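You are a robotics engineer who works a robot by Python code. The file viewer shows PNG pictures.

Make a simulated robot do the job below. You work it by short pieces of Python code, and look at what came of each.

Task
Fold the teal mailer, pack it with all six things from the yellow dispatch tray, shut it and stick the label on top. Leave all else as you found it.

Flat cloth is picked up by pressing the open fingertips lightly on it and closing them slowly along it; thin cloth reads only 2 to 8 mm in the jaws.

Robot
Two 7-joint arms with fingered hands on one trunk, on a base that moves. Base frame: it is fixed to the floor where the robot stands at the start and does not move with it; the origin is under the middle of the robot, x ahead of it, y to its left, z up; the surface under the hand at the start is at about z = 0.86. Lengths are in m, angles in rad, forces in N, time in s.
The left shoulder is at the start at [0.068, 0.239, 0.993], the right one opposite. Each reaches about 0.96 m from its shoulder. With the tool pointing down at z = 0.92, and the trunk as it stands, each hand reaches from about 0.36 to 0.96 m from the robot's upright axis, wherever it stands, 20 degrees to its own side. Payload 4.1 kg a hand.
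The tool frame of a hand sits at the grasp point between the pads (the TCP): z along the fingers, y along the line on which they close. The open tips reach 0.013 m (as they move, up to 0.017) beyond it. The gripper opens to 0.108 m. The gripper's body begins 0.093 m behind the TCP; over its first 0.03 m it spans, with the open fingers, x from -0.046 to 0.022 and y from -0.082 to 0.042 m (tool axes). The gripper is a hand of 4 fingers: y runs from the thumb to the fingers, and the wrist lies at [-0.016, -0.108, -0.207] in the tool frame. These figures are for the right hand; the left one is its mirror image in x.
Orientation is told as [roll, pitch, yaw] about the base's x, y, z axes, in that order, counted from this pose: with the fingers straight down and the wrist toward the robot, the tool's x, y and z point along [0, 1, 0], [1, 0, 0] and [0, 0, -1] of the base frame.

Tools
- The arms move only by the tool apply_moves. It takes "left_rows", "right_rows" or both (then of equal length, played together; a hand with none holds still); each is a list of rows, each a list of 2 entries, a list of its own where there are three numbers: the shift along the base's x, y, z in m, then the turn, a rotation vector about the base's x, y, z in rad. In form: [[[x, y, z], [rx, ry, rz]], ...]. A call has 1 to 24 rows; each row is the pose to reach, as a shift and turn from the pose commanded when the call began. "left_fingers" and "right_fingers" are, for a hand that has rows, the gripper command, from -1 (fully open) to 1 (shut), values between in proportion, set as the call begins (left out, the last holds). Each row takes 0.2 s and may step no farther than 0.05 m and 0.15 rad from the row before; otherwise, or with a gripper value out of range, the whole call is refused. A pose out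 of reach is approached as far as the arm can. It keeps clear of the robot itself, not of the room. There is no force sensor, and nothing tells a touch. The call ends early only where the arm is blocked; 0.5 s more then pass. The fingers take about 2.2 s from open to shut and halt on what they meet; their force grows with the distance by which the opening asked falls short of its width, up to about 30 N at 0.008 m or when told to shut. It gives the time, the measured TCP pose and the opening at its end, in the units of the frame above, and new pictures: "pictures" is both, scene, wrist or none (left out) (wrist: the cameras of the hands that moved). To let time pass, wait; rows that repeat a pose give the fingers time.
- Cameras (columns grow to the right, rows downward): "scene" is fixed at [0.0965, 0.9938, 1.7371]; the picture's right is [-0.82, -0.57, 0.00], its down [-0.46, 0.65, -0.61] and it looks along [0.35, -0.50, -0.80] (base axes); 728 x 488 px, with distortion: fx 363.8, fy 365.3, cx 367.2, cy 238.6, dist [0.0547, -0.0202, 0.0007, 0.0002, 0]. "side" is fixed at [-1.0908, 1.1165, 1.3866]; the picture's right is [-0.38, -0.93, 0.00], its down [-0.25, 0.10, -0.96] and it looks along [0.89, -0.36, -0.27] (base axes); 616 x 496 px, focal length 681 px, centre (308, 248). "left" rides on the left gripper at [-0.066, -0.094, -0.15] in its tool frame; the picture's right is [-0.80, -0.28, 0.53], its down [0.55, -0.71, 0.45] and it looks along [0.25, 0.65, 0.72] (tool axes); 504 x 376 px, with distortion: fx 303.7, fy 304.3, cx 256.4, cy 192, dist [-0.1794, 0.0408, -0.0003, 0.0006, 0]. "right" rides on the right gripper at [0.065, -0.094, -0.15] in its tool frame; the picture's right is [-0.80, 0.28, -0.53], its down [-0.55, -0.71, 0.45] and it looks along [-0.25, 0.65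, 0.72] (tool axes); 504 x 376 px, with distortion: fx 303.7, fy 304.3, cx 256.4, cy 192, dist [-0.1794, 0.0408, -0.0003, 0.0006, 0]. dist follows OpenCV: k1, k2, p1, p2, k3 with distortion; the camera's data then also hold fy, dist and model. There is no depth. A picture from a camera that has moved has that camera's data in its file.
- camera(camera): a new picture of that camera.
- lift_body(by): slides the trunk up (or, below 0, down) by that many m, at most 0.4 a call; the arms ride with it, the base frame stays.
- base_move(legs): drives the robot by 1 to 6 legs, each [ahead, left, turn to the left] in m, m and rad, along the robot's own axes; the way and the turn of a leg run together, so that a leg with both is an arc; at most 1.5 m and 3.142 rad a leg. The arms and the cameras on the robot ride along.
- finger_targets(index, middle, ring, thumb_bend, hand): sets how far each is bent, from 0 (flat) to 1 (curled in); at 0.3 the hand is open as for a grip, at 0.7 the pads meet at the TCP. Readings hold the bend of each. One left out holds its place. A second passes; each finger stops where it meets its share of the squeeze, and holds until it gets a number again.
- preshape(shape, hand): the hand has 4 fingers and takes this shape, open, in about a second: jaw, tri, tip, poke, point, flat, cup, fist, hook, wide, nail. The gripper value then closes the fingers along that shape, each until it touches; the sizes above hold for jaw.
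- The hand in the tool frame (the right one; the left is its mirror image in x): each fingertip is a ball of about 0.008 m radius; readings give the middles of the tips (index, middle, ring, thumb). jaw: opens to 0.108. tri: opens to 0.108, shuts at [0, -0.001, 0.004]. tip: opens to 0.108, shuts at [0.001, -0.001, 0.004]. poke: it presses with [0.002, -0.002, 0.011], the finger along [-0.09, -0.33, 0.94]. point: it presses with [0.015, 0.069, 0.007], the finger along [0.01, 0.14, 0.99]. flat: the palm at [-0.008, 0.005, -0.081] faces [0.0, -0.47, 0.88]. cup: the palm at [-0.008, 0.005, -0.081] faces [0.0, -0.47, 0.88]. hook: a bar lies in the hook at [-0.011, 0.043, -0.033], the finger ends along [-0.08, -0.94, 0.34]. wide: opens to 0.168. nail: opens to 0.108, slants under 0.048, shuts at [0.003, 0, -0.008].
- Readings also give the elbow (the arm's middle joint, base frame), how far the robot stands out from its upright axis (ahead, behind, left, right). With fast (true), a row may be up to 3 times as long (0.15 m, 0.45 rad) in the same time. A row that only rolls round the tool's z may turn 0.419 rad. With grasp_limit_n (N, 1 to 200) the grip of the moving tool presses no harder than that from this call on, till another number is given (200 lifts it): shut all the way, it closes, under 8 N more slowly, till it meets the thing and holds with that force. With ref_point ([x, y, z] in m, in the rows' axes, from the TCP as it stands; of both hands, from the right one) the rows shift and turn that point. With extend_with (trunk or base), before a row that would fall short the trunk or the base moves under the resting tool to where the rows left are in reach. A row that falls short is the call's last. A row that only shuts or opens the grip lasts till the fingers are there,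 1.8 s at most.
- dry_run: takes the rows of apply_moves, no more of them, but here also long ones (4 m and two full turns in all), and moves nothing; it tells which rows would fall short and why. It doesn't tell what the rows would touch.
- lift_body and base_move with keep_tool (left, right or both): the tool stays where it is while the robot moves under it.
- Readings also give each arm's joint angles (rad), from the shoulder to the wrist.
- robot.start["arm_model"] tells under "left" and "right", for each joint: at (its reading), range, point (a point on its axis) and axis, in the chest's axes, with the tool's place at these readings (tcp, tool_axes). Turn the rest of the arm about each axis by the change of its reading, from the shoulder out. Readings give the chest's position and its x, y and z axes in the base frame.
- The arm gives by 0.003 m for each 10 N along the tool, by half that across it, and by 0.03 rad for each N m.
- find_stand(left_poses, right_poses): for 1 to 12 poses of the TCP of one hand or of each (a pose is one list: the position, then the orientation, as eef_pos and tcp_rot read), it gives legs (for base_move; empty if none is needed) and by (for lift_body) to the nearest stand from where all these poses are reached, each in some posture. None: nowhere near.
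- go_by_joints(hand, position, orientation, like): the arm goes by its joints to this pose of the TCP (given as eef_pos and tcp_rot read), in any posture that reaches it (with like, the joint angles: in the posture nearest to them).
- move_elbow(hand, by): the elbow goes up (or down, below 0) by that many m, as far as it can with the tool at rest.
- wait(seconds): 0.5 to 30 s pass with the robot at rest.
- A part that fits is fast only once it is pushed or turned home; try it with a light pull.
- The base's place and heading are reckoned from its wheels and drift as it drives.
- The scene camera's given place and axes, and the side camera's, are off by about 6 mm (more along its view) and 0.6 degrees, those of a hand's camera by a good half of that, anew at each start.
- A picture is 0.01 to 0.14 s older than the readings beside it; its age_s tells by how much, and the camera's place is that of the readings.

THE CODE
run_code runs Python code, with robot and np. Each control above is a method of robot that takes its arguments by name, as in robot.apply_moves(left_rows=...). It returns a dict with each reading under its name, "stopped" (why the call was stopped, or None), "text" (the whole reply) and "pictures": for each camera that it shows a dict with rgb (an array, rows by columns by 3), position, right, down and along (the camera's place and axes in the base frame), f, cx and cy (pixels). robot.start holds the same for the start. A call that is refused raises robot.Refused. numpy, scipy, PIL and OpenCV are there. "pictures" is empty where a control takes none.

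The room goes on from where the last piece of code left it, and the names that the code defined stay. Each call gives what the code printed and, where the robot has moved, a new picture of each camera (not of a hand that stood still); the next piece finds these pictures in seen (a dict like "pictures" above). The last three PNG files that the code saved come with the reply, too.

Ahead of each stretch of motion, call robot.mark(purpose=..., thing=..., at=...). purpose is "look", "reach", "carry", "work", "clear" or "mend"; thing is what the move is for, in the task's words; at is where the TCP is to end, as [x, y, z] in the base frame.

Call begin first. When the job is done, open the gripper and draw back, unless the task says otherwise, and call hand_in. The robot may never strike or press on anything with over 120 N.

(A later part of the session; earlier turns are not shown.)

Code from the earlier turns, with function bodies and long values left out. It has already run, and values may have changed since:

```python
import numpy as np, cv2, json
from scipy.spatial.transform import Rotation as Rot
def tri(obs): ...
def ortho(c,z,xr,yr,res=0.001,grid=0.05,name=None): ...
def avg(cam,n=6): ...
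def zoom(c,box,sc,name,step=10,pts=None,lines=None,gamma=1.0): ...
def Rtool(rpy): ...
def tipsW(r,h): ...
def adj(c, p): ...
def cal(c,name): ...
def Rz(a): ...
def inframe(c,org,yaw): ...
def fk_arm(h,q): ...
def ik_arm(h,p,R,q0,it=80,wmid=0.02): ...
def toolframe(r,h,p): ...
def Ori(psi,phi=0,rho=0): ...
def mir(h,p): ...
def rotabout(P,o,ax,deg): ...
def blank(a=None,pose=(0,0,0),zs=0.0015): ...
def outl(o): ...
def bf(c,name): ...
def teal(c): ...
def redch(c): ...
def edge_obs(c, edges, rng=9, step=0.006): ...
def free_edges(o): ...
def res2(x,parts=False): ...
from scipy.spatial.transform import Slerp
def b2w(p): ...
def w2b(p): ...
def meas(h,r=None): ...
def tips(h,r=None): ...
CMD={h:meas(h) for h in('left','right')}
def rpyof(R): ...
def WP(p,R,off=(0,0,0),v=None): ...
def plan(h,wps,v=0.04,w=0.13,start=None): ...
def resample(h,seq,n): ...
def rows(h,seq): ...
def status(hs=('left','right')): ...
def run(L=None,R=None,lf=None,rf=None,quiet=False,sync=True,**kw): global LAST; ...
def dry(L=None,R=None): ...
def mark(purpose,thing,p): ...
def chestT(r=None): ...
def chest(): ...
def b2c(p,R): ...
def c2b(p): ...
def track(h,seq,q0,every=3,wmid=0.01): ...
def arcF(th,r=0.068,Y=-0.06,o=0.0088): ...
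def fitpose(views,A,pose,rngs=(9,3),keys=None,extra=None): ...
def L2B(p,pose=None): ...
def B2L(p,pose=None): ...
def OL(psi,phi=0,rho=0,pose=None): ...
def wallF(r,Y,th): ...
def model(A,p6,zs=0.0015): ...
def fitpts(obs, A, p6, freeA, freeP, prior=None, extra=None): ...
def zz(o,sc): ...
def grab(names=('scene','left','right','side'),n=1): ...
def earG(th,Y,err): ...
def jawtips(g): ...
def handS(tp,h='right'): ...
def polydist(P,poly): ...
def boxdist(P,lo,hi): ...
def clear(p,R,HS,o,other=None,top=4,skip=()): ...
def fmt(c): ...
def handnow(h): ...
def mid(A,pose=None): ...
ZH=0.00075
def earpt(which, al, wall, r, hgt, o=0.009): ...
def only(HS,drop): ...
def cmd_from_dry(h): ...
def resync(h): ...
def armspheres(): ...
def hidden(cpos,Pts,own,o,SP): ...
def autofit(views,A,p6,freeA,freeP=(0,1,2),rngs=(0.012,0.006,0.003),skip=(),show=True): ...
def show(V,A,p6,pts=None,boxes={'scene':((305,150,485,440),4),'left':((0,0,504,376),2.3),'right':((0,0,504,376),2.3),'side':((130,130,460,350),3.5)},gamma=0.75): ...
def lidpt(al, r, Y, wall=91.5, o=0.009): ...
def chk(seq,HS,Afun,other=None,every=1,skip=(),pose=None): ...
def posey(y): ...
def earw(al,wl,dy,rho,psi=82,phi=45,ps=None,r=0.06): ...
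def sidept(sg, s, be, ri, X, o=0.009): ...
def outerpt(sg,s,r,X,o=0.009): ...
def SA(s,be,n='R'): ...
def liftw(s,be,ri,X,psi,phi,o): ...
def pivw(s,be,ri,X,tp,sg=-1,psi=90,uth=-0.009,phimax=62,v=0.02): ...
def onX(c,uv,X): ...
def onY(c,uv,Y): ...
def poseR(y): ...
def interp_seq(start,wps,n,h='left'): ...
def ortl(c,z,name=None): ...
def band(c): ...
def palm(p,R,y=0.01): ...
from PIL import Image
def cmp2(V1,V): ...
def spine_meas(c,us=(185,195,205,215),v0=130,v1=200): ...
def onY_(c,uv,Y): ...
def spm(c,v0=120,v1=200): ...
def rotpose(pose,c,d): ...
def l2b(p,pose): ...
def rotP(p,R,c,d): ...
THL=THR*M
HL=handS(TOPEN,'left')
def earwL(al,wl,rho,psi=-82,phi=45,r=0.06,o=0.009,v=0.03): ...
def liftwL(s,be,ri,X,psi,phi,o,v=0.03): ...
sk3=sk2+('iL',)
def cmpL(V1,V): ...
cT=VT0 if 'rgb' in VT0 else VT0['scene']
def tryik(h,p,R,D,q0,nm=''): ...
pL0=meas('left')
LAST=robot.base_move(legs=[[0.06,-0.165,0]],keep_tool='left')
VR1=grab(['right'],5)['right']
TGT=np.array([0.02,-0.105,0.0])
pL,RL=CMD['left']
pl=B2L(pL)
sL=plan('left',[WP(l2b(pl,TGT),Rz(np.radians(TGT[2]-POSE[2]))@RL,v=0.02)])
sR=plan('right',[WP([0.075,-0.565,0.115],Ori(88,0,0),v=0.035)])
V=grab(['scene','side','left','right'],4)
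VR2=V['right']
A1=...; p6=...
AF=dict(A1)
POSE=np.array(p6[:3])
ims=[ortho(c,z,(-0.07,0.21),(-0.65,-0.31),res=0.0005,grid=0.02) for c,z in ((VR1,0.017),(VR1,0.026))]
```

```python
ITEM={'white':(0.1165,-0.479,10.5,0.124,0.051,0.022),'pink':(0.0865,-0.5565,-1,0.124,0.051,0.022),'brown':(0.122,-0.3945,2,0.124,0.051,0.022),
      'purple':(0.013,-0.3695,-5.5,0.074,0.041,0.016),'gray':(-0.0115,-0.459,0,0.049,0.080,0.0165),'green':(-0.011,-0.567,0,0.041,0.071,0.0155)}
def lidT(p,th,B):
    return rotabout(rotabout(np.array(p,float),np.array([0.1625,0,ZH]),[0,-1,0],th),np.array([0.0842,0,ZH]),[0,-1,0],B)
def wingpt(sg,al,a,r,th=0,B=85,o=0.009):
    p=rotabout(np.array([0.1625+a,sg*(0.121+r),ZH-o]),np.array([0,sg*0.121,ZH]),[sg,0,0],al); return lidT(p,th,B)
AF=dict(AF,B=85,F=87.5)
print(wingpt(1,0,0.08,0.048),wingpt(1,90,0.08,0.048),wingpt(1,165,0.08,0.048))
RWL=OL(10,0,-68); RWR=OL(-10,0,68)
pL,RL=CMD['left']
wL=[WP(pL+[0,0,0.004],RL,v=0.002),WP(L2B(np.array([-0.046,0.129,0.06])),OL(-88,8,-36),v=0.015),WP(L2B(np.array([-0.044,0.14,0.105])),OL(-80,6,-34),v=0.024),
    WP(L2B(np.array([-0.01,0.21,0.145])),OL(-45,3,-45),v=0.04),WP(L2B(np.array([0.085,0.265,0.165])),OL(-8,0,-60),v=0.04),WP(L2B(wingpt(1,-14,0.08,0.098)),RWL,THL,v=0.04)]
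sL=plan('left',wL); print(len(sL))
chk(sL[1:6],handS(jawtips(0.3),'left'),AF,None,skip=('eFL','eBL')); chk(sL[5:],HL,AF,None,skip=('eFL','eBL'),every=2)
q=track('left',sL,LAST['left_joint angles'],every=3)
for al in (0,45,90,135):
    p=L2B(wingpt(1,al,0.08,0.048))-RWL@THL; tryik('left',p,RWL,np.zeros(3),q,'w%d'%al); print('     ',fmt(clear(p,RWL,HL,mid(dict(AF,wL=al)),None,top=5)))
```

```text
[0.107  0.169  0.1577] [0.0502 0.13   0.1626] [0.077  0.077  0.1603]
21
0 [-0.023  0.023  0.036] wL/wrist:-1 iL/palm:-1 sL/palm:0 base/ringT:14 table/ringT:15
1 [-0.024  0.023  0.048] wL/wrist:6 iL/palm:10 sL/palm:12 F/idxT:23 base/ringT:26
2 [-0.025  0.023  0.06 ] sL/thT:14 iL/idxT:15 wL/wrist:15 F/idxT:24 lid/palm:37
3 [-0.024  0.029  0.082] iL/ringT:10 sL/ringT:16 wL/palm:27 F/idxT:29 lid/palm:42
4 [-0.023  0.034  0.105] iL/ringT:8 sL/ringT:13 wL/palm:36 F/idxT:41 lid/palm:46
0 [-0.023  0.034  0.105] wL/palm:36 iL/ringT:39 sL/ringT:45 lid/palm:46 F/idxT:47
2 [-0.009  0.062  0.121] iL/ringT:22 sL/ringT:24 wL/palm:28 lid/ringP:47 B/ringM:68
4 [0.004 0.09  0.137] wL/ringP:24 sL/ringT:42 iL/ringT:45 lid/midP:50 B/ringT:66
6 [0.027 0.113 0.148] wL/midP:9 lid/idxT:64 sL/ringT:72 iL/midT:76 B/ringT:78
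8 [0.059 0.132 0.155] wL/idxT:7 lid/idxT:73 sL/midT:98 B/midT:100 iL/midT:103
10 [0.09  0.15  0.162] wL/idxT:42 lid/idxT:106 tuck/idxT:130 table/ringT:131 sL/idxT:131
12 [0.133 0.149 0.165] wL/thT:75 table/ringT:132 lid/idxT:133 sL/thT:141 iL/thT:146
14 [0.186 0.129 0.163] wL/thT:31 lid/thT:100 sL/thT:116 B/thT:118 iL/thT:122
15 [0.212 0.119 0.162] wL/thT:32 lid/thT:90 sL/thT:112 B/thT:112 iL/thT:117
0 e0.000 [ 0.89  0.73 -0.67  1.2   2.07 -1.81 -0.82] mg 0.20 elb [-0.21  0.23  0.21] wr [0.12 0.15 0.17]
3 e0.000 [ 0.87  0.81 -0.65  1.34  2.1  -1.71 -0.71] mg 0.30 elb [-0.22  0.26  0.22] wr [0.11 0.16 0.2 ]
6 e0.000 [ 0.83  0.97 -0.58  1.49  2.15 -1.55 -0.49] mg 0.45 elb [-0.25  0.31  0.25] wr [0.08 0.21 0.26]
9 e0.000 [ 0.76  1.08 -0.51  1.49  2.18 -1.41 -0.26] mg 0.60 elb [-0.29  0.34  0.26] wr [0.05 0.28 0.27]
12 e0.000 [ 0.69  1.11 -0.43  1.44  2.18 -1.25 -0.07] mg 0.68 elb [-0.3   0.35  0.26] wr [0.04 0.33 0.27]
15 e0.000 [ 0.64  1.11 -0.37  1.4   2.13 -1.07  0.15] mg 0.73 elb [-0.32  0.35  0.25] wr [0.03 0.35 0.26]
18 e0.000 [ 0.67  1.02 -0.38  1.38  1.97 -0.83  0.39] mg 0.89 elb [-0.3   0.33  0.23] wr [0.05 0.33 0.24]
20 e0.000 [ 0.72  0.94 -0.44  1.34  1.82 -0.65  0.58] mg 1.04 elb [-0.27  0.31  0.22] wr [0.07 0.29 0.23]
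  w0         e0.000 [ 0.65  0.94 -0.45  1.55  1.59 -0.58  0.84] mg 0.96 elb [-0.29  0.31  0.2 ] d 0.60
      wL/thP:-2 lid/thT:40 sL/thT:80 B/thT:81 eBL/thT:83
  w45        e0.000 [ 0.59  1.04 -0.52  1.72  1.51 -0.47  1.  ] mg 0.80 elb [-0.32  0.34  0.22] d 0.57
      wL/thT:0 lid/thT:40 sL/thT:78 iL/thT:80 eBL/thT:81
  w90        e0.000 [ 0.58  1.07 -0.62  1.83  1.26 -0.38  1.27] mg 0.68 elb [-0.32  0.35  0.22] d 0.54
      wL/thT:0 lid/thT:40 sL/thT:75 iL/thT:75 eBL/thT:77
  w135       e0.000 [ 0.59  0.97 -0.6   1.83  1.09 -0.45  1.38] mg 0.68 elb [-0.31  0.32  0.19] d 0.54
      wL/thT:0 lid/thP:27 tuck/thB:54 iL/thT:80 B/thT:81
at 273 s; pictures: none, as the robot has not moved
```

```python
wL1=[WP(pL+[0,0,0.003],RL,v=0.0015),WP(L2B(np.array([-0.046,0.129,0.06])),OL(-88,8,-36),v=0.015),WP(L2B(np.array([-0.044,0.14,0.11])),OL(-80,6,-34),v=0.026)]
sL=plan('left',wL1)
def gpose(nm,dx=-0.0045,dy=0,Z=0.018,psi=None):
    x,y,ya=ITEM[nm][:3]; p=np.array([x,y,Z])+Rz(np.radians(ya))@np.array([dx,dy,0]); return p,Ori(90+ya if psi is None else psi)
pg,Rg=gpose('white',dy=0.002)
sR=plan('right',[WP(pg+[-0.008,-0.02,0.065],Ori(97),v=0.028),WP(pg+[0,0,0.028],Rg,v=0.016)])
print(len(sL),len(sR)); mark('reach','white handset',pg)
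run(L=sL,R=sR,lf=-1,rf=-0.24)
V=grab(['scene','side','left','right'],3)
def itembox(nm,it=None):
    x,y,ya,l,w,h=it or ITEM[nm]; P=np.array([[a*l/2,b*w/2,h] for a,b in((-1,-1),(1,-1),(1,1),(-1,1),(-1,-1))]); return P@Rz(np.radians(ya)).T+[x,y,0]
tp=tips('right'); zoom(V['right'],(60,100,400,376),3,'/tmp/z1.png',20,lines=[itembox(k) for k in ITEM]+[[t,t-[0,0,0.028]] for t in tp],gamma=0.75)
zoom(V['scene'],(320,200,440,330),7,'/tmp/z2.png',gamma=0.7); zoom(V['left'],(100,60,460,376),3,'/tmp/z3.png',20,gamma=0.65)
```

```text
6 6
t 275.4
left tcp [-0.0228  0.0341  0.11  ] err mm [-0.2 -0.1 -0. ] deg [-0.   0.1 -0.1] open 0.1042 bend [0.3, 0.3, 0.3, 0.31] 
   q [0.855, 0.925, -0.588, 1.52, 2.122, -1.604, -0.525] elbow [-0.244  0.297  0.244] 
   tips [[-0.0213, -0.0276, 0.1185], [-0.0059, -0.0261, 0.1076], [0.0115, -0.0237, 0.1019], [-0.0279, 0.0943, 0.0982]] 
   tool tips [[-0.0088, 0.0616, 0.0035], [0.0101, 0.0617, 0.0039], [0.0279, 0.0617, -0.0012], [0.0075, -0.0611, 0.0014]]
right tcp [ 0.1141 -0.4772  0.0448] err mm [ 2.4  0.6 -1.2] deg [ 0.  -0.2  0.1] open 0.0672 bend [0.45, 0.45, 0.45, 0.46] 
   q [1.206, 0.883, -1.433, 0.789, -0.771, 1.356, 1.33] elbow [-0.179 -0.642  0.313] 
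   tips [[0.0976, -0.4381, 0.0405], [0.1161, -0.4352, 0.0418], [0.1327, -0.4313, 0.0439], [0.1258, -0.5165, 0.042]] 
   tool tips [[0.009, 0.0415, 0.0043], [-0.0097, 0.041, 0.003], [-0.0268, 0.0417, 0.001], [-0.0043, -0.0407, 0.0028]]
at 275 s; pictures: scene, right, left, side, z1.png, z2.png, z3.png
```

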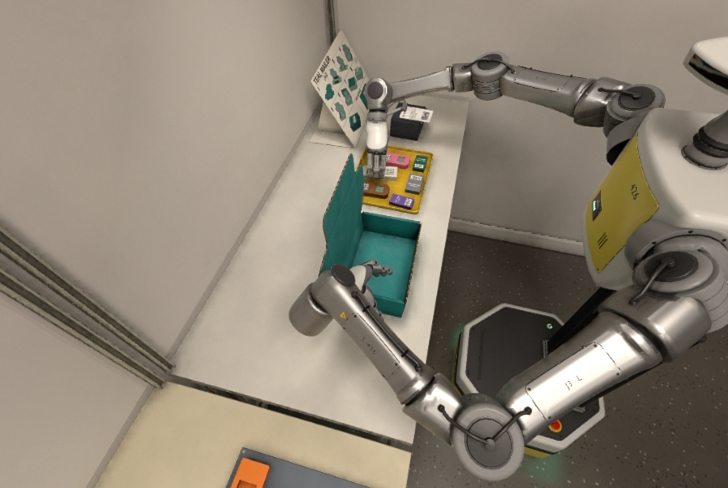

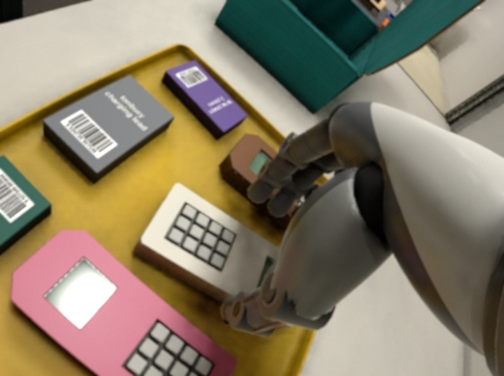

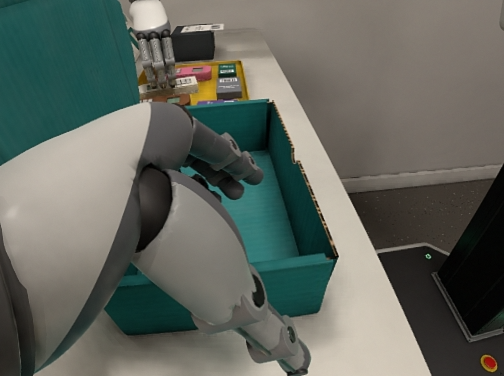

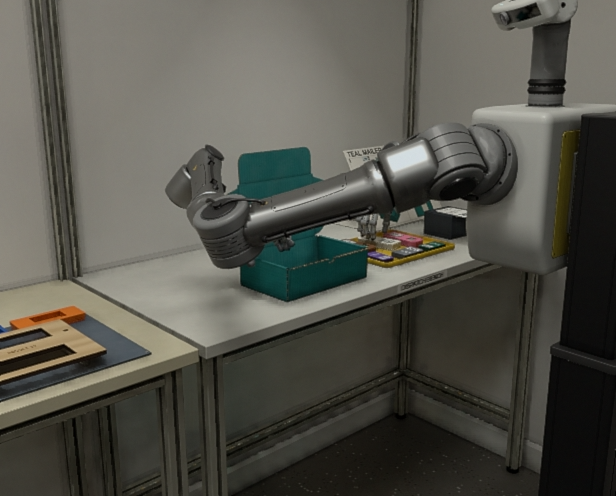

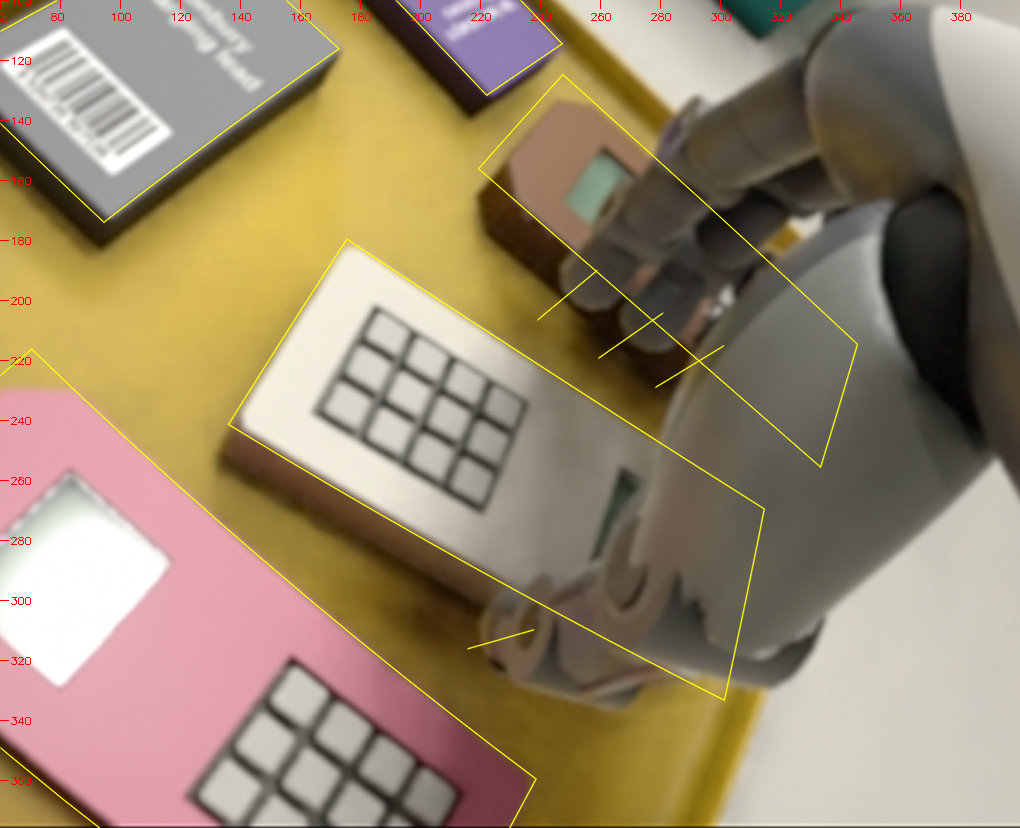

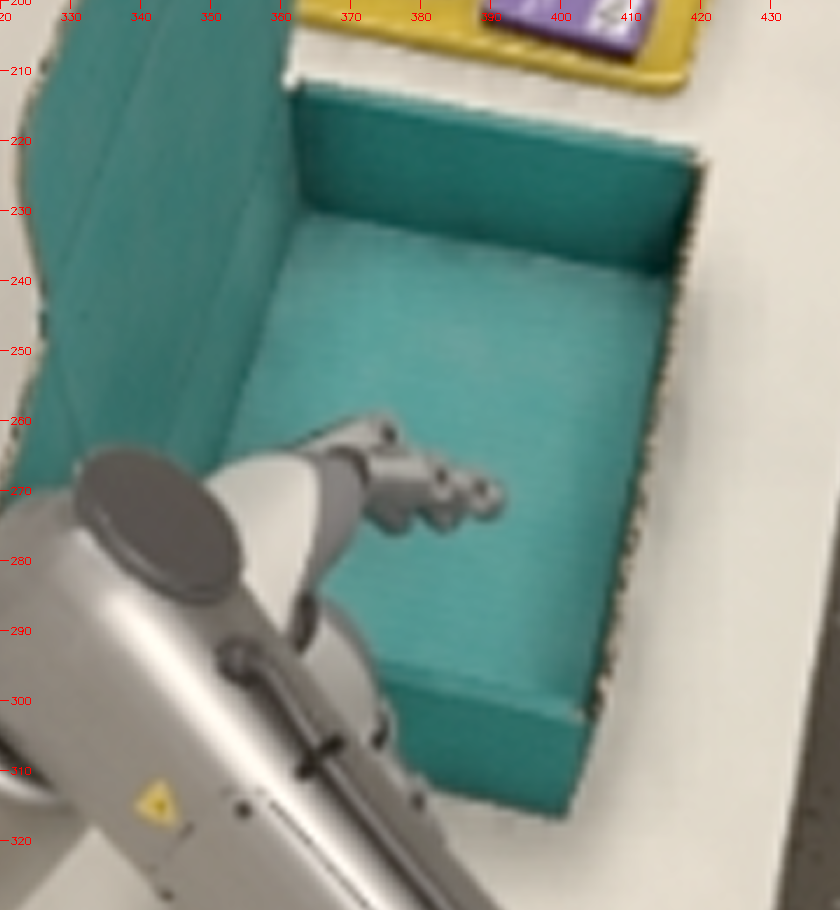

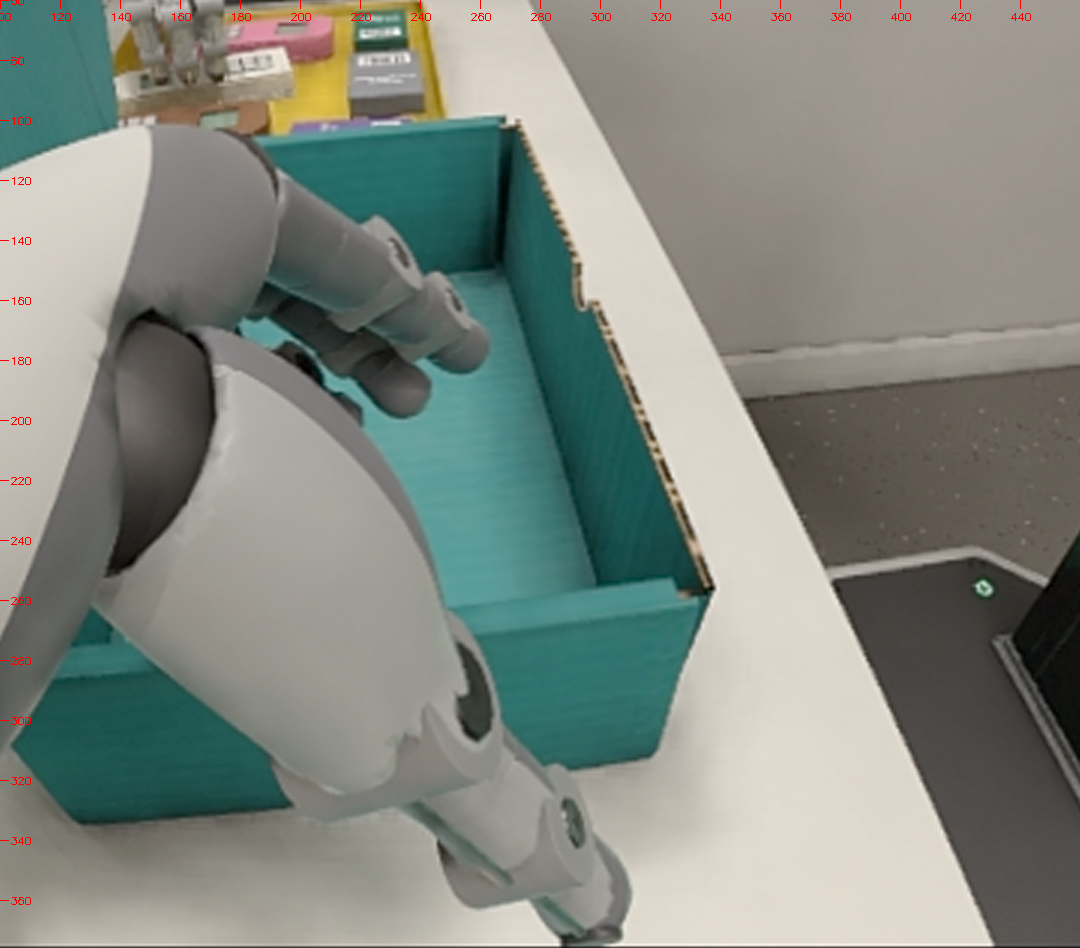

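```python
pg,Rg=gpose('white',dx=-0.006,dy=0.0005,Z=0.0185)
run(R=plan('right',[WP(pg,Rg,v=0.011)]),quiet=True)
mark('carry','white handset',L2B(np.array([0.005,0.052,0.0185])))
run(R=[(pg,Rg)]*2,rf=1,grasp_limit_n=15)
V=grab(['right','left'],2); tp=tips('right')
zoom(V['right'],(60,100,400,376),3,'/tmp/z1.png',20,lines=[itembox(k) for k in ITEM],gamma=0.75)
```

```text
t 277.9
right tcp [ 0.1106 -0.4789  0.0183] err mm [ 0.1  0.7 -0.2] deg [ 0.1 -0.   0. ] open 0.0455 bend [0.54, 0.54, 0.55, 0.53] 
   q [1.173, 0.859, -1.435, 0.757, -0.771, 1.339, 1.295] elbow [-0.178 -0.638  0.299] 
   tips [[0.0978, -0.4522, 0.0144], [0.1153, -0.449, 0.014], [0.1314, -0.4451, 0.0179], [0.1189, -0.5098, 0.0148]] 
   tool tips [[0.0077, 0.0285, 0.0039], [-0.0101, 0.0285, 0.0043], [-0.0266, 0.0294, 0.0004], [-0.0025, -0.0319, 0.0035]]
at 278 s; pictures: scene, right, side, z1.png
```

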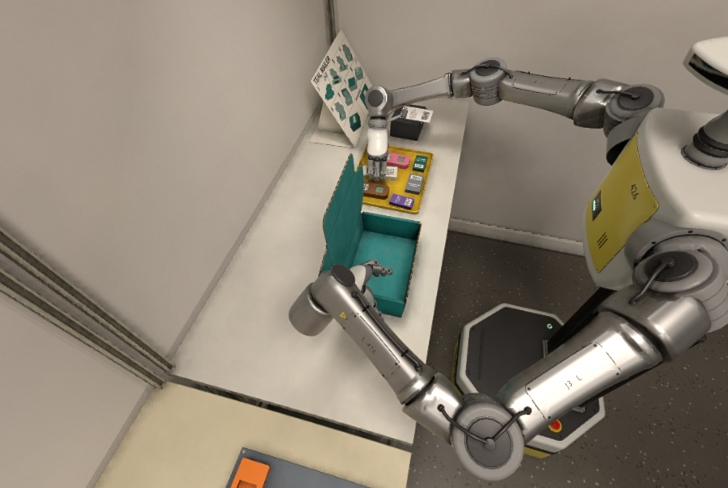

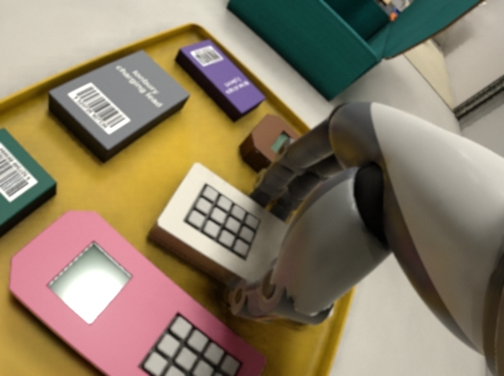

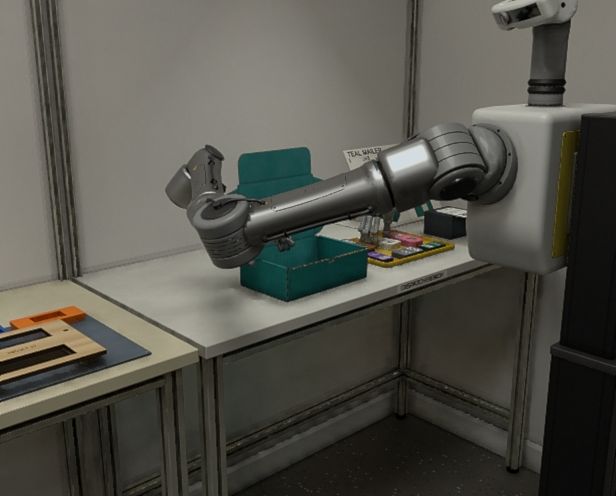

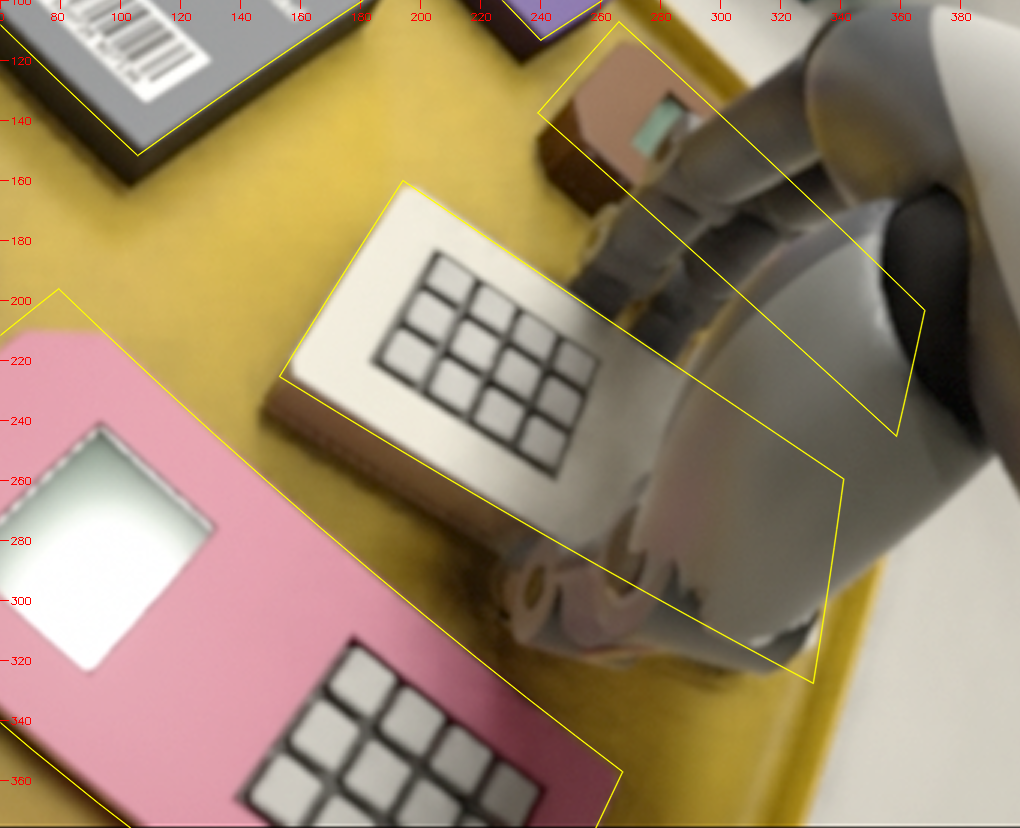

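```python
A1,p6=autofit([V['right'],V['left']]+list(grab(['scene','side'],3).values()),AF,POSE,['F','B'],skip=sk3+('sL','sR'),rngs=(0.008,0.004)); AF=dict(A1); POSE=np.array(p6[:3])
def heldS(nm,h='right'):
    # spheres of hand + held thing, in the tool frame
    p,R=meas(h); x,y,ya,l,w,ht=ITEM[nm]; Pn=[]
    for a in np.linspace(-l/2,l/2,7):
        for b in np.linspace(-w/2,w/2,4):
            for z in (0.003,ht): Pn.append(R.T@(Rz(np.radians(ya))@np.array([a,b,z])+[x,y,0]-p))
    H=handS(np.array(LAST['right_fingertips'])); return np.vstack([H[0],Pn]),np.r_[H[1],np.zeros(len(Pn))],H[2]+[nm]*len(Pn)
def slotpose(nm,X,Y,dz=0.0,yaw=0.0):
    p,R=meas('right'); x,y,ya=ITEM[nm][:3]; Q=Rz(np.radians(POSE[2]+yaw-ya))
    return L2B(np.array([X,Y,0]))+Q@(p-[x,y,0])+[0,0,dz],Q@CMD['right'][1]
def carryw(ps,Rs,zc=0.118):
    p,R=CMD['right']; Rm=Slerp([0,1],Rot.from_matrix([R,Rs]))
    xm=min(p[0],ps[0]+0.0)
    return [WP(p+[0,0,0.012],R,v=0.012),WP([p[0]+(xm-p[0])*0.15,p[1]+0.004,0.05],Rm(0.1).as_matrix(),v=0.03),
            WP([p[0]+(xm-p[0])*0.75,max(p[1]+0.012,min(-0.41,p[1]+0.09)),0.098],Rm(0.5).as_matrix(),v=0.042),
            WP([xm-0.004,max(p[1]+0.05,-0.335),zc],Rm(0.85).as_matrix(),v=0.045),WP([ps[0]-0.003,ps[1]-0.045,zc],Rs,v=0.045),WP([ps[0],ps[1]-0.008,zc-0.022],Rs,v=0.03)]
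HW=heldS('white'); ps,Rs=slotpose('white',0.009,0.052); print(ps,B2L(ps))
sR=plan('right',carryw(ps,Rs))
wL2=[WP(L2B(np.array([-0.025,0.225,0.145])),OL(-45,3,-45),v=0.04),WP(L2B(np.array([0.075,0.285,0.165])),OL(-8,0,-60),v=0.04),WP(L2B(wingpt(1,-14,0.08,0.098)),RWL,THL,v=0.04)]
sL=plan('left',wL2); print(len(sL),len(sR))
n=max(len(sL),len(sR)); a=resample('left',sL,n); b=resample('right',sR,n); SK=('eFL','eBL','eFR','eBR')
for i in range(n):
    o=(a[i][0]+HL[0]@a[i][1].T,HL[1]); print(i,b[i][0].round(3),fmt(clear(*b[i],HW,mid(AF),o,top=3,skip=SK)),'| L',fmt(clear(*a[i],HL,mid(AF),None,top=1,skip=SK)))
print(fmt(clear(ps,Rs,HW,mid(AF),None,top=8,skip=SK))); dry(L=sL,R=sR)
```

```text
{'F': 83.8, 'eBL': 90.0, 'B': 87.8, 'eBR': 90.0, 'lid': 0.0, 'eFR': 90.0, 'sR': 90.0, 's1R': 90.0, 's2R': 90.0, 'sL': 90.0, 'eFL': 90.0, 's1L': 90.0, 's2L': 90.0} [ 0.0226 -0.1042  1.3867  0.      0.      0.    ] med 0.26 {'F': 52, 'tuck': 76, 'wL': 12, 'wR': 42}
[ 0.0245 -0.051   0.0183] [0.0032 0.0532 0.0183]
15 15
0 [ 0.111 -0.48   0.03 ] tray/idxT:-8 table/white:15 disp/cam:138 | L wL/palm:27
1 [ 0.098 -0.476  0.05 ] tray/white:8 table/white:35 wR/ringP:132 | L iL/ringT:25
2 [ 0.08  -0.454  0.066] tray/white:24 table/white:51 wR/ringP:108 | L wL/palm:27
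3 [ 0.063 -0.432  0.082] tray/white:40 table/white:67 wR/ringP:87 | L wL/ringP:30
4 [ 0.046 -0.41   0.098] tray/white:56 wR/ringP:72 table/white:83 | L wL/midP:31
5 [ 0.033 -0.372  0.108] wR/ringP:54 tray/white:66 sR/midP:88 | L wL/midP:24
6 [ 0.021 -0.335  0.118] wR/white:40 sR/midM:66 iR/midM:71 | L wL/midM:28
7 [ 0.021 -0.295  0.118] wR/white:27 sR/midT:37 iR/midT:41 | L wL/idxT:24
8 [ 0.021 -0.255  0.118] iR/white:23 sR/white:23 wR/white:25 | L wL/idxT:37
9 [ 0.021 -0.215  0.118] sR/white:23 iR/white:23 wR/white:24 | L wL/idxT:58
10 [ 0.021 -0.176  0.118] lid/white:23 B/white:32 wR/white:32 | L wL/idxT:81
11 [ 0.021 -0.136  0.118] lid/white:22 tuck/wrist:29 B/white:31 | L wL/thT:88
12 [ 0.022 -0.096  0.118] lid/white:20 tuck/wrist:23 B/white:30 | L wL/thT:58
13 [ 0.023 -0.077  0.107] lid/white:18 tuck/wrist:21 B/white:22 | L wL/thT:37
14 [ 0.025 -0.059  0.096] lid/white:16 B/white:16 tuck/wrist:18 | L wL/thT:38
base/white:1 table/white:3 iL/midP:8 B/white:13 sL/midP:14 lid/wrist:15 tuck/wrist:18 F/white:30
every row is in reach
left fingertips at the last pose, as now bent (base frame): [[0.552, 0.821, 1.029], [0.548, 0.827, 1.012], [0.543, 0.836, 0.996], [0.442, 0.766, 1.015]]
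right fingertips at the last pose, as now bent (base frame): [[0.367, 0.586, 0.952], [0.384, 0.592, 0.952], [0.4, 0.598, 0.956], [0.4, 0.533, 0.953]]
at 278 s; pictures: scene, side
```

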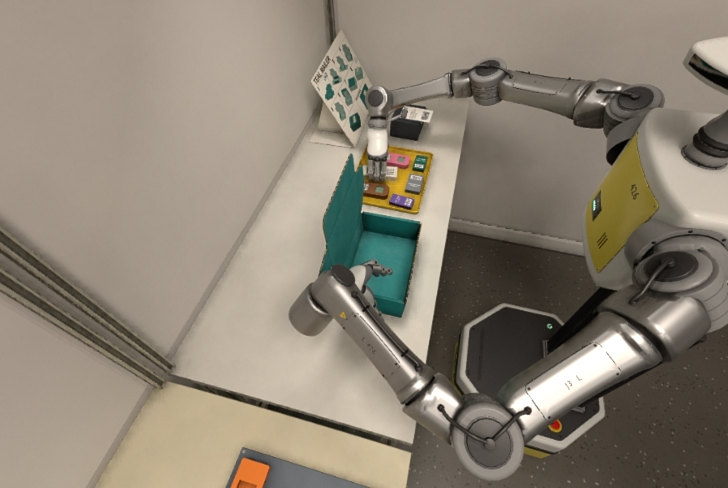

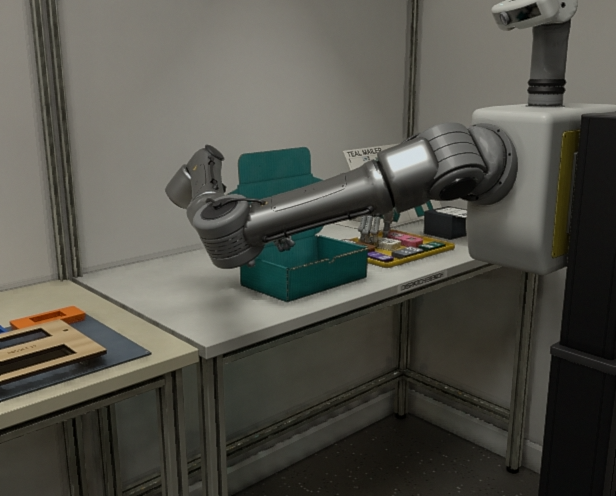

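```python
ps,Rs=slotpose('white',0.006,0.048); sR=plan('right',carryw(ps,Rs))
robot.mark(purpose='carry',thing='white handset',at=[float(a) for a in b2w(ps)])
run(L=sL,R=sR)
V=grab(['scene','side','left','right'],3)
A1,p6=autofit(list(V.values()),AF,POSE,['F','B'],skip=sk3,rngs=(0.008,0.004))
def heldlines(nm,p0,R0_,p,R): return [(itembox(nm)-p0)@R0_@R.T+p]
g0=(np.array([0.1106,-0.4789,0.0183]),Rg)
zoom(V['right'],(0,0,504,376),2.2,'/tmp/z1.png',20,lines=outl(model(A1,p6,ZH))+heldlines('white',*g0,*meas('right')),gamma=0.75)
```

```text
t 282.1
left tcp [0.211  0.1196 0.16  ] err mm [ 2.8 -3.6 -2.4] deg [-0.2 -0.2 -0. ] open 0.1053 bend [0.3, 0.3, 0.3, 0.31] 
   q [0.787, 1.035, -0.632, 1.361, 2.004, -0.534, 0.52] elbow [-0.276  0.327  0.255] 
   tips [[0.2735, 0.1233, 0.1673], [0.2717, 0.1306, 0.1493], [0.2697, 0.1417, 0.1346], [0.1506, 0.1104, 0.1524]] 
   tool tips [[-0.0094, 0.0622, 0.0041], [0.0101, 0.0617, 0.0039], [0.0279, 0.0617, -0.0012], [0.0075, -0.0611, 0.0014]]
right tcp [ 0.0246 -0.0624  0.093 ] err mm [ 3.   0.7 -3. ] deg [ 0.2 -0.1  0.2] open 0.0423 bend [0.55, 0.55, 0.55, 0.54] 
   q [1.503, 0.457, -1.557, 1.19, -0.99, 0.785, 2.295] elbow [-0.11  -0.462  0.365] 
   tips [[0.0146, -0.0341, 0.0879], [0.0341, -0.0337, 0.0889], [0.0504, -0.0323, 0.0927], [0.0284, -0.0948, 0.0896]] 
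   tool tips [[0.0092, 0.0285, 0.0052], [-0.0103, 0.0284, 0.0042], [-0.0266, 0.0294, 0.0004], [-0.0029, -0.0325, 0.0033]]
{'F': 87.4, 'eBL': 90.0, 'B': 87.2, 'eBR': 90.0, 'lid': 0.0, 'eFR': 90.0, 'sR': 90.0, 's1R': 90.0, 's2R': 90.0, 'sL': 90.0, 'eFL': 90.0, 's1L': 90.0, 's2L': 90.0} [ 0.0187 -0.1048  0.7994  0.      0.      0.    ] med 0.25 {'F': 42, 'tuck': 61, 'wL': 26, 'sL': 32, 'sR': 8}
at 282 s; pictures: scene, right, left, side, z1.png
```

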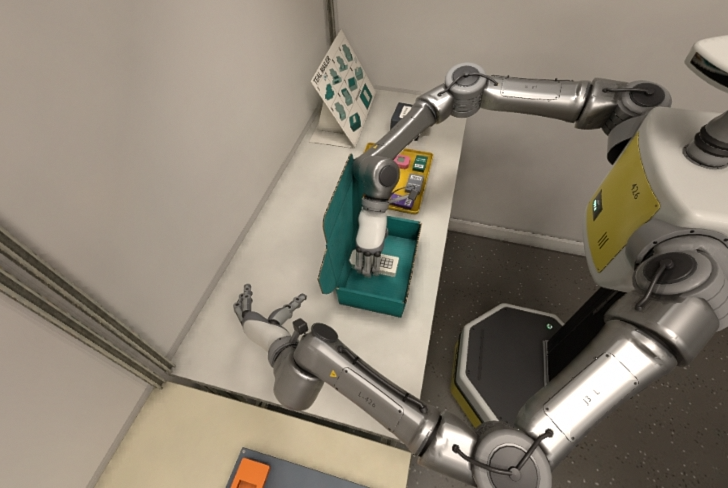

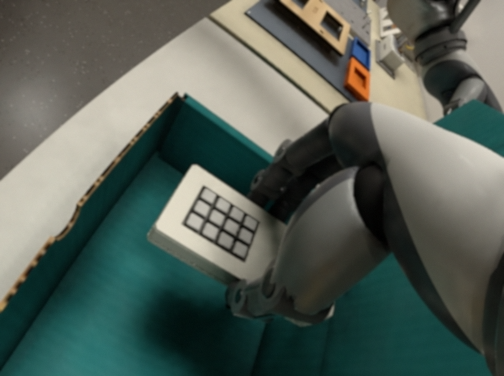

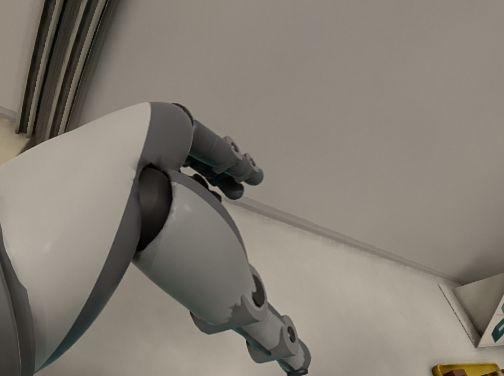

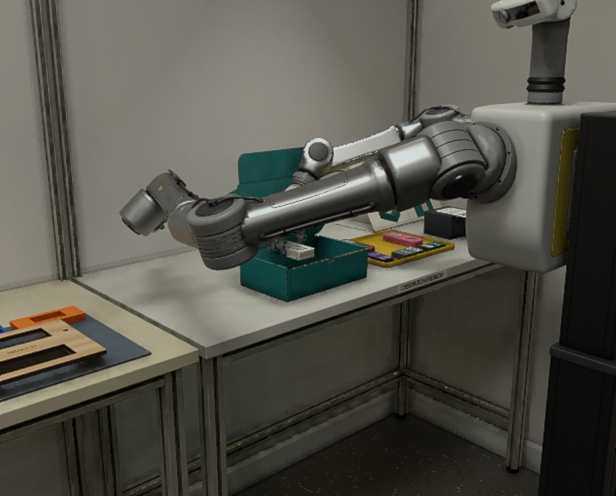

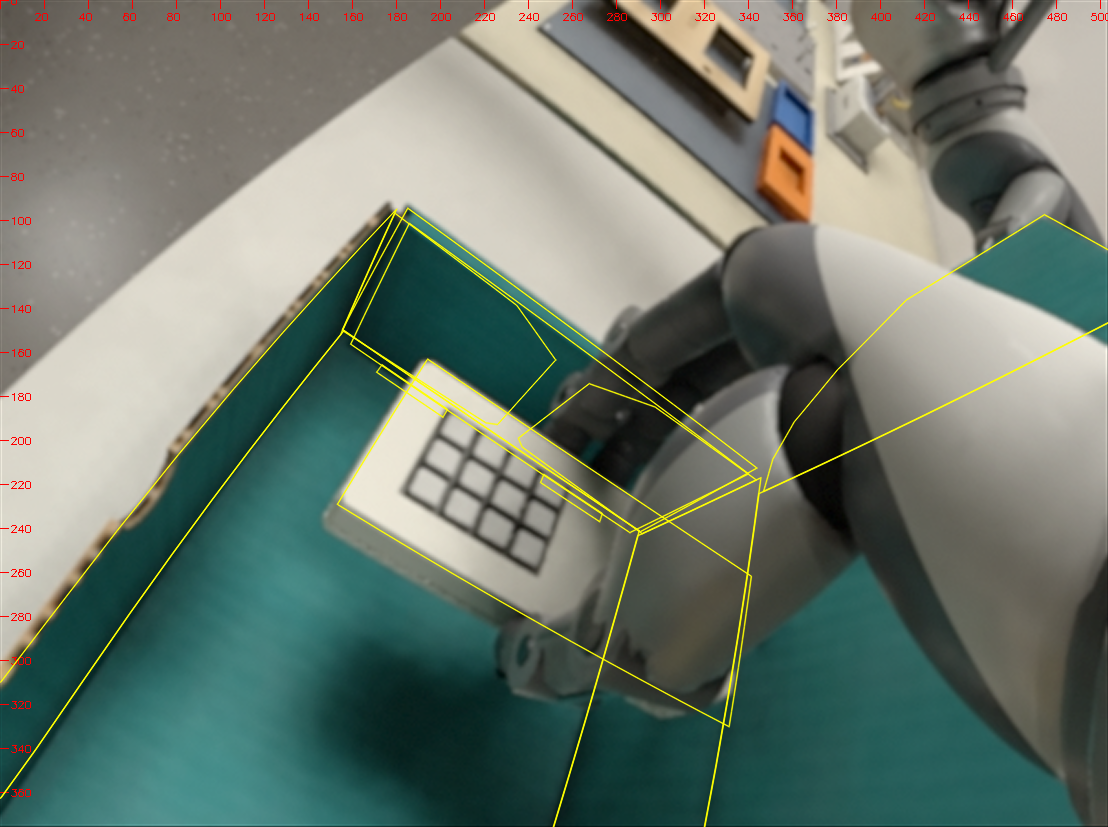

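```python
AF=dict(A1); POSE=np.array([0.020,-0.1046,0.9])
pset=ps+[-0.002,0,0.001]
run(R=plan('right',[WP(pset+[0,0,0.012],Rs,v=0.024),WP(pset,Rs,v=0.006)]))
```

```text
t 284.4
right tcp [ 0.0202 -0.0565  0.0184] err mm [ 0.6 -1.5 -0.9] deg [ 0.2 -0.1  0.2] open 0.0424 bend [0.55, 0.55, 0.55, 0.54] 
   q [1.4, 0.384, -1.59, 1.112, -1.014, 0.717, 2.225] elbow [-0.118 -0.449  0.314] 
   tips [[0.0103, -0.0283, 0.0133], [0.0298, -0.0278, 0.0143], [0.046, -0.0271, 0.0188], [0.024, -0.0889, 0.015]] 
   tool tips [[0.0092, 0.0285, 0.0052], [-0.0103, 0.0284, 0.0042], [-0.0266, 0.0287, -0.0003], [-0.0029, -0.0325, 0.0033]]
at 284 s; pictures: scene, right, side
```

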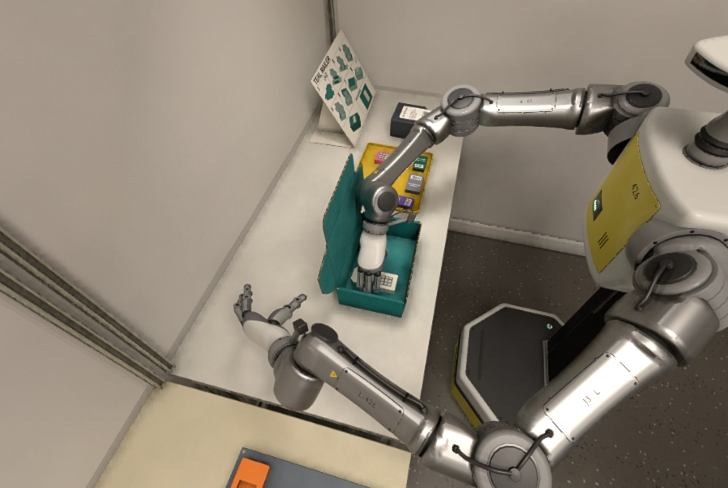

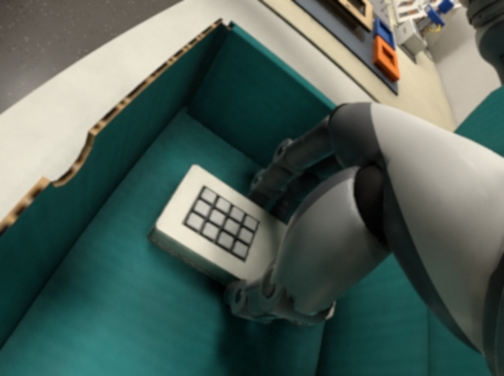

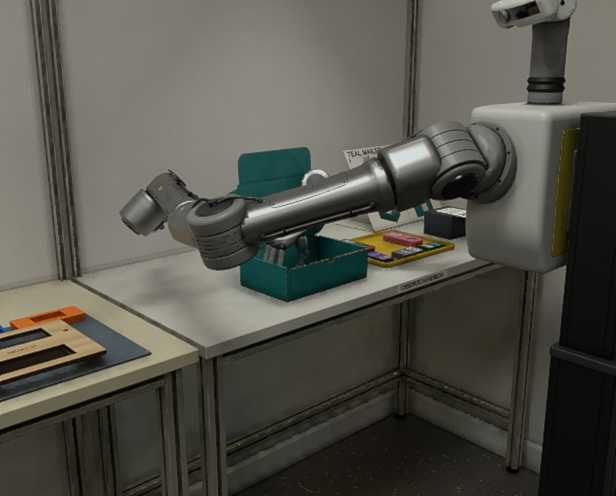

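```python
def returnw(pg,Rg,zc=0.112):
    p,R=CMD['right']; Rm=Slerp([0,1],Rot.from_matrix([R,Rg])); z0=p[2]
    rel=[(p+[0,0,-0.001],R),(p+[0,0,-0.001],R)]
    w=[WP(p+[0,0,0.018],R,v=0.02),WP([p[0]-0.002,max(p[1]-0.006,min(p[1],-0.14)),max(0.085,z0+0.04)],R,v=0.035),WP([p[0]-0.004,p[1]-0.04,zc],R,v=0.04),
       WP([min(p[0]-0.004,max(pg[0],-0.0)),-0.30,zc],Rm(0.4).as_matrix(),v=0.046),
       WP([pg[0]-(pg[0]-p[0])*0.15,pg[1]+0.018,0.075],Rm(0.95).as_matrix(),v=0.046),WP([pg[0],pg[1],0.042],Rg,v=0.036),WP(pg,Rg,v=0.013)]
    return rel,plan('right',w,start=rel[-1])
pg,Rg=gpose('pink',dx=-0.006,dy=0.0005,Z=0.019)
rel,s=returnw(pg,Rg); HO=handS(jawtips(-0.22))
for i,(p,R) in enumerate(s): print(i,p.round(3),fmt(clear(p,R,HO,mid(AF),None,top=3,skip=SK)))
mark('clear','white handset',s[3][0])
ok=run(R=rel+s[:4],rf=-0.22,quiet=True)
mark('reach','pink handset',pg)
if ok: run(R=s[4:])
V=grab(['scene','right'],2)
zoom(V['right'],(60,100,400,376),3,'/tmp/z1.png',20,lines=[itembox(k) for k in ITEM if k!='white'],gamma=0.75); zoom(V['scene'],(320,200,440,330),7,'/tmp/z2.png',gamma=0.7)
```

```text
0 [ 0.02  -0.055  0.037] iL/midP:3 sL/midP:9 lid/wrist:20
1 [ 0.019 -0.058  0.061] iL/midP:11 sL/midP:16 tuck/wrist:22
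2 [ 0.018 -0.061  0.085] tuck/wrist:25 iL/midM:27 sL/midM:32
3 [ 0.017 -0.078  0.098] tuck/wrist:26 lid/wrist:45 iL/midM:49
4 [ 0.016 -0.095  0.112] tuck/wrist:28 lid/palm:48 wR/wrist:61
5 [ 0.016 -0.136  0.112] tuck/wrist:34 lid/palm:48 iR/thT:54
6 [ 0.016 -0.177  0.112] iR/thT:24 sR/thT:27 lid/palm:49
7 [ 0.016 -0.218  0.112] sR/thT:28 iR/thT:32 lid/palm:49
8 [ 0.016 -0.259  0.112] iR/idxT:22 sR/idxT:25 wR/palm:50
9 [ 0.016 -0.3    0.112] sR/idxT:27 iR/idxT:31 wR/palm:50
10 [ 0.025 -0.34   0.106] wR/palm:43 sR/midM:55 iR/midM:60
11 [ 0.034 -0.379  0.1  ] wR/ringP:49 tray/idxT:60 sR/midP:84
12 [ 0.044 -0.419  0.094] tray/idxT:54 wR/ringP:72 table/idxT:81
13 [ 0.053 -0.459  0.087] tray/idxT:48 table/idxT:75 wR/ringP:106
14 [ 0.062 -0.498  0.081] tray/idxT:42 table/idxT:69 wR/midP:142
15 [ 0.071 -0.538  0.075] tray/idxT:36 table/idxT:63 disp/thP:113
16 [ 0.076 -0.547  0.058] tray/idxT:19 table/idxT:46 disp/thP:103
17 [ 0.081 -0.556  0.042] tray/idxT:3 table/idxT:30 disp/thB:93
18 [ 0.081 -0.556  0.03 ] tray/idxT:-8 table/idxT:18 disp/thB:92
19 [ 0.081 -0.556  0.019] tray/idxM:-8 table/idxT:7 disp/wrist:90
t 289.8
right tcp [ 0.081  -0.5553  0.0178] err mm [ 0.5  0.6 -1.2] deg [0.1 0.1 0.1] open 0.0656 bend [0.46, 0.46, 0.46, 0.46] 
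   q [1.079, 1.059, -1.407, 0.929, -0.735, 1.216, 1.381] elbow [-0.229 -0.701  0.313] 
   tips [[0.0717, -0.5147, 0.0131], [0.0923, -0.5141, 0.0133], [0.1086, -0.5148, 0.0185], [0.0839, -0.5961, 0.015]] 
   tool tips [[0.0099, 0.0405, 0.0048], [-0.0107, 0.0414, 0.0046], [-0.027, 0.041, -0.0007], [-0.0036, -0.0407, 0.0027]]
at 290 s; pictures: scene, right, side, z1.png, z2.png
```

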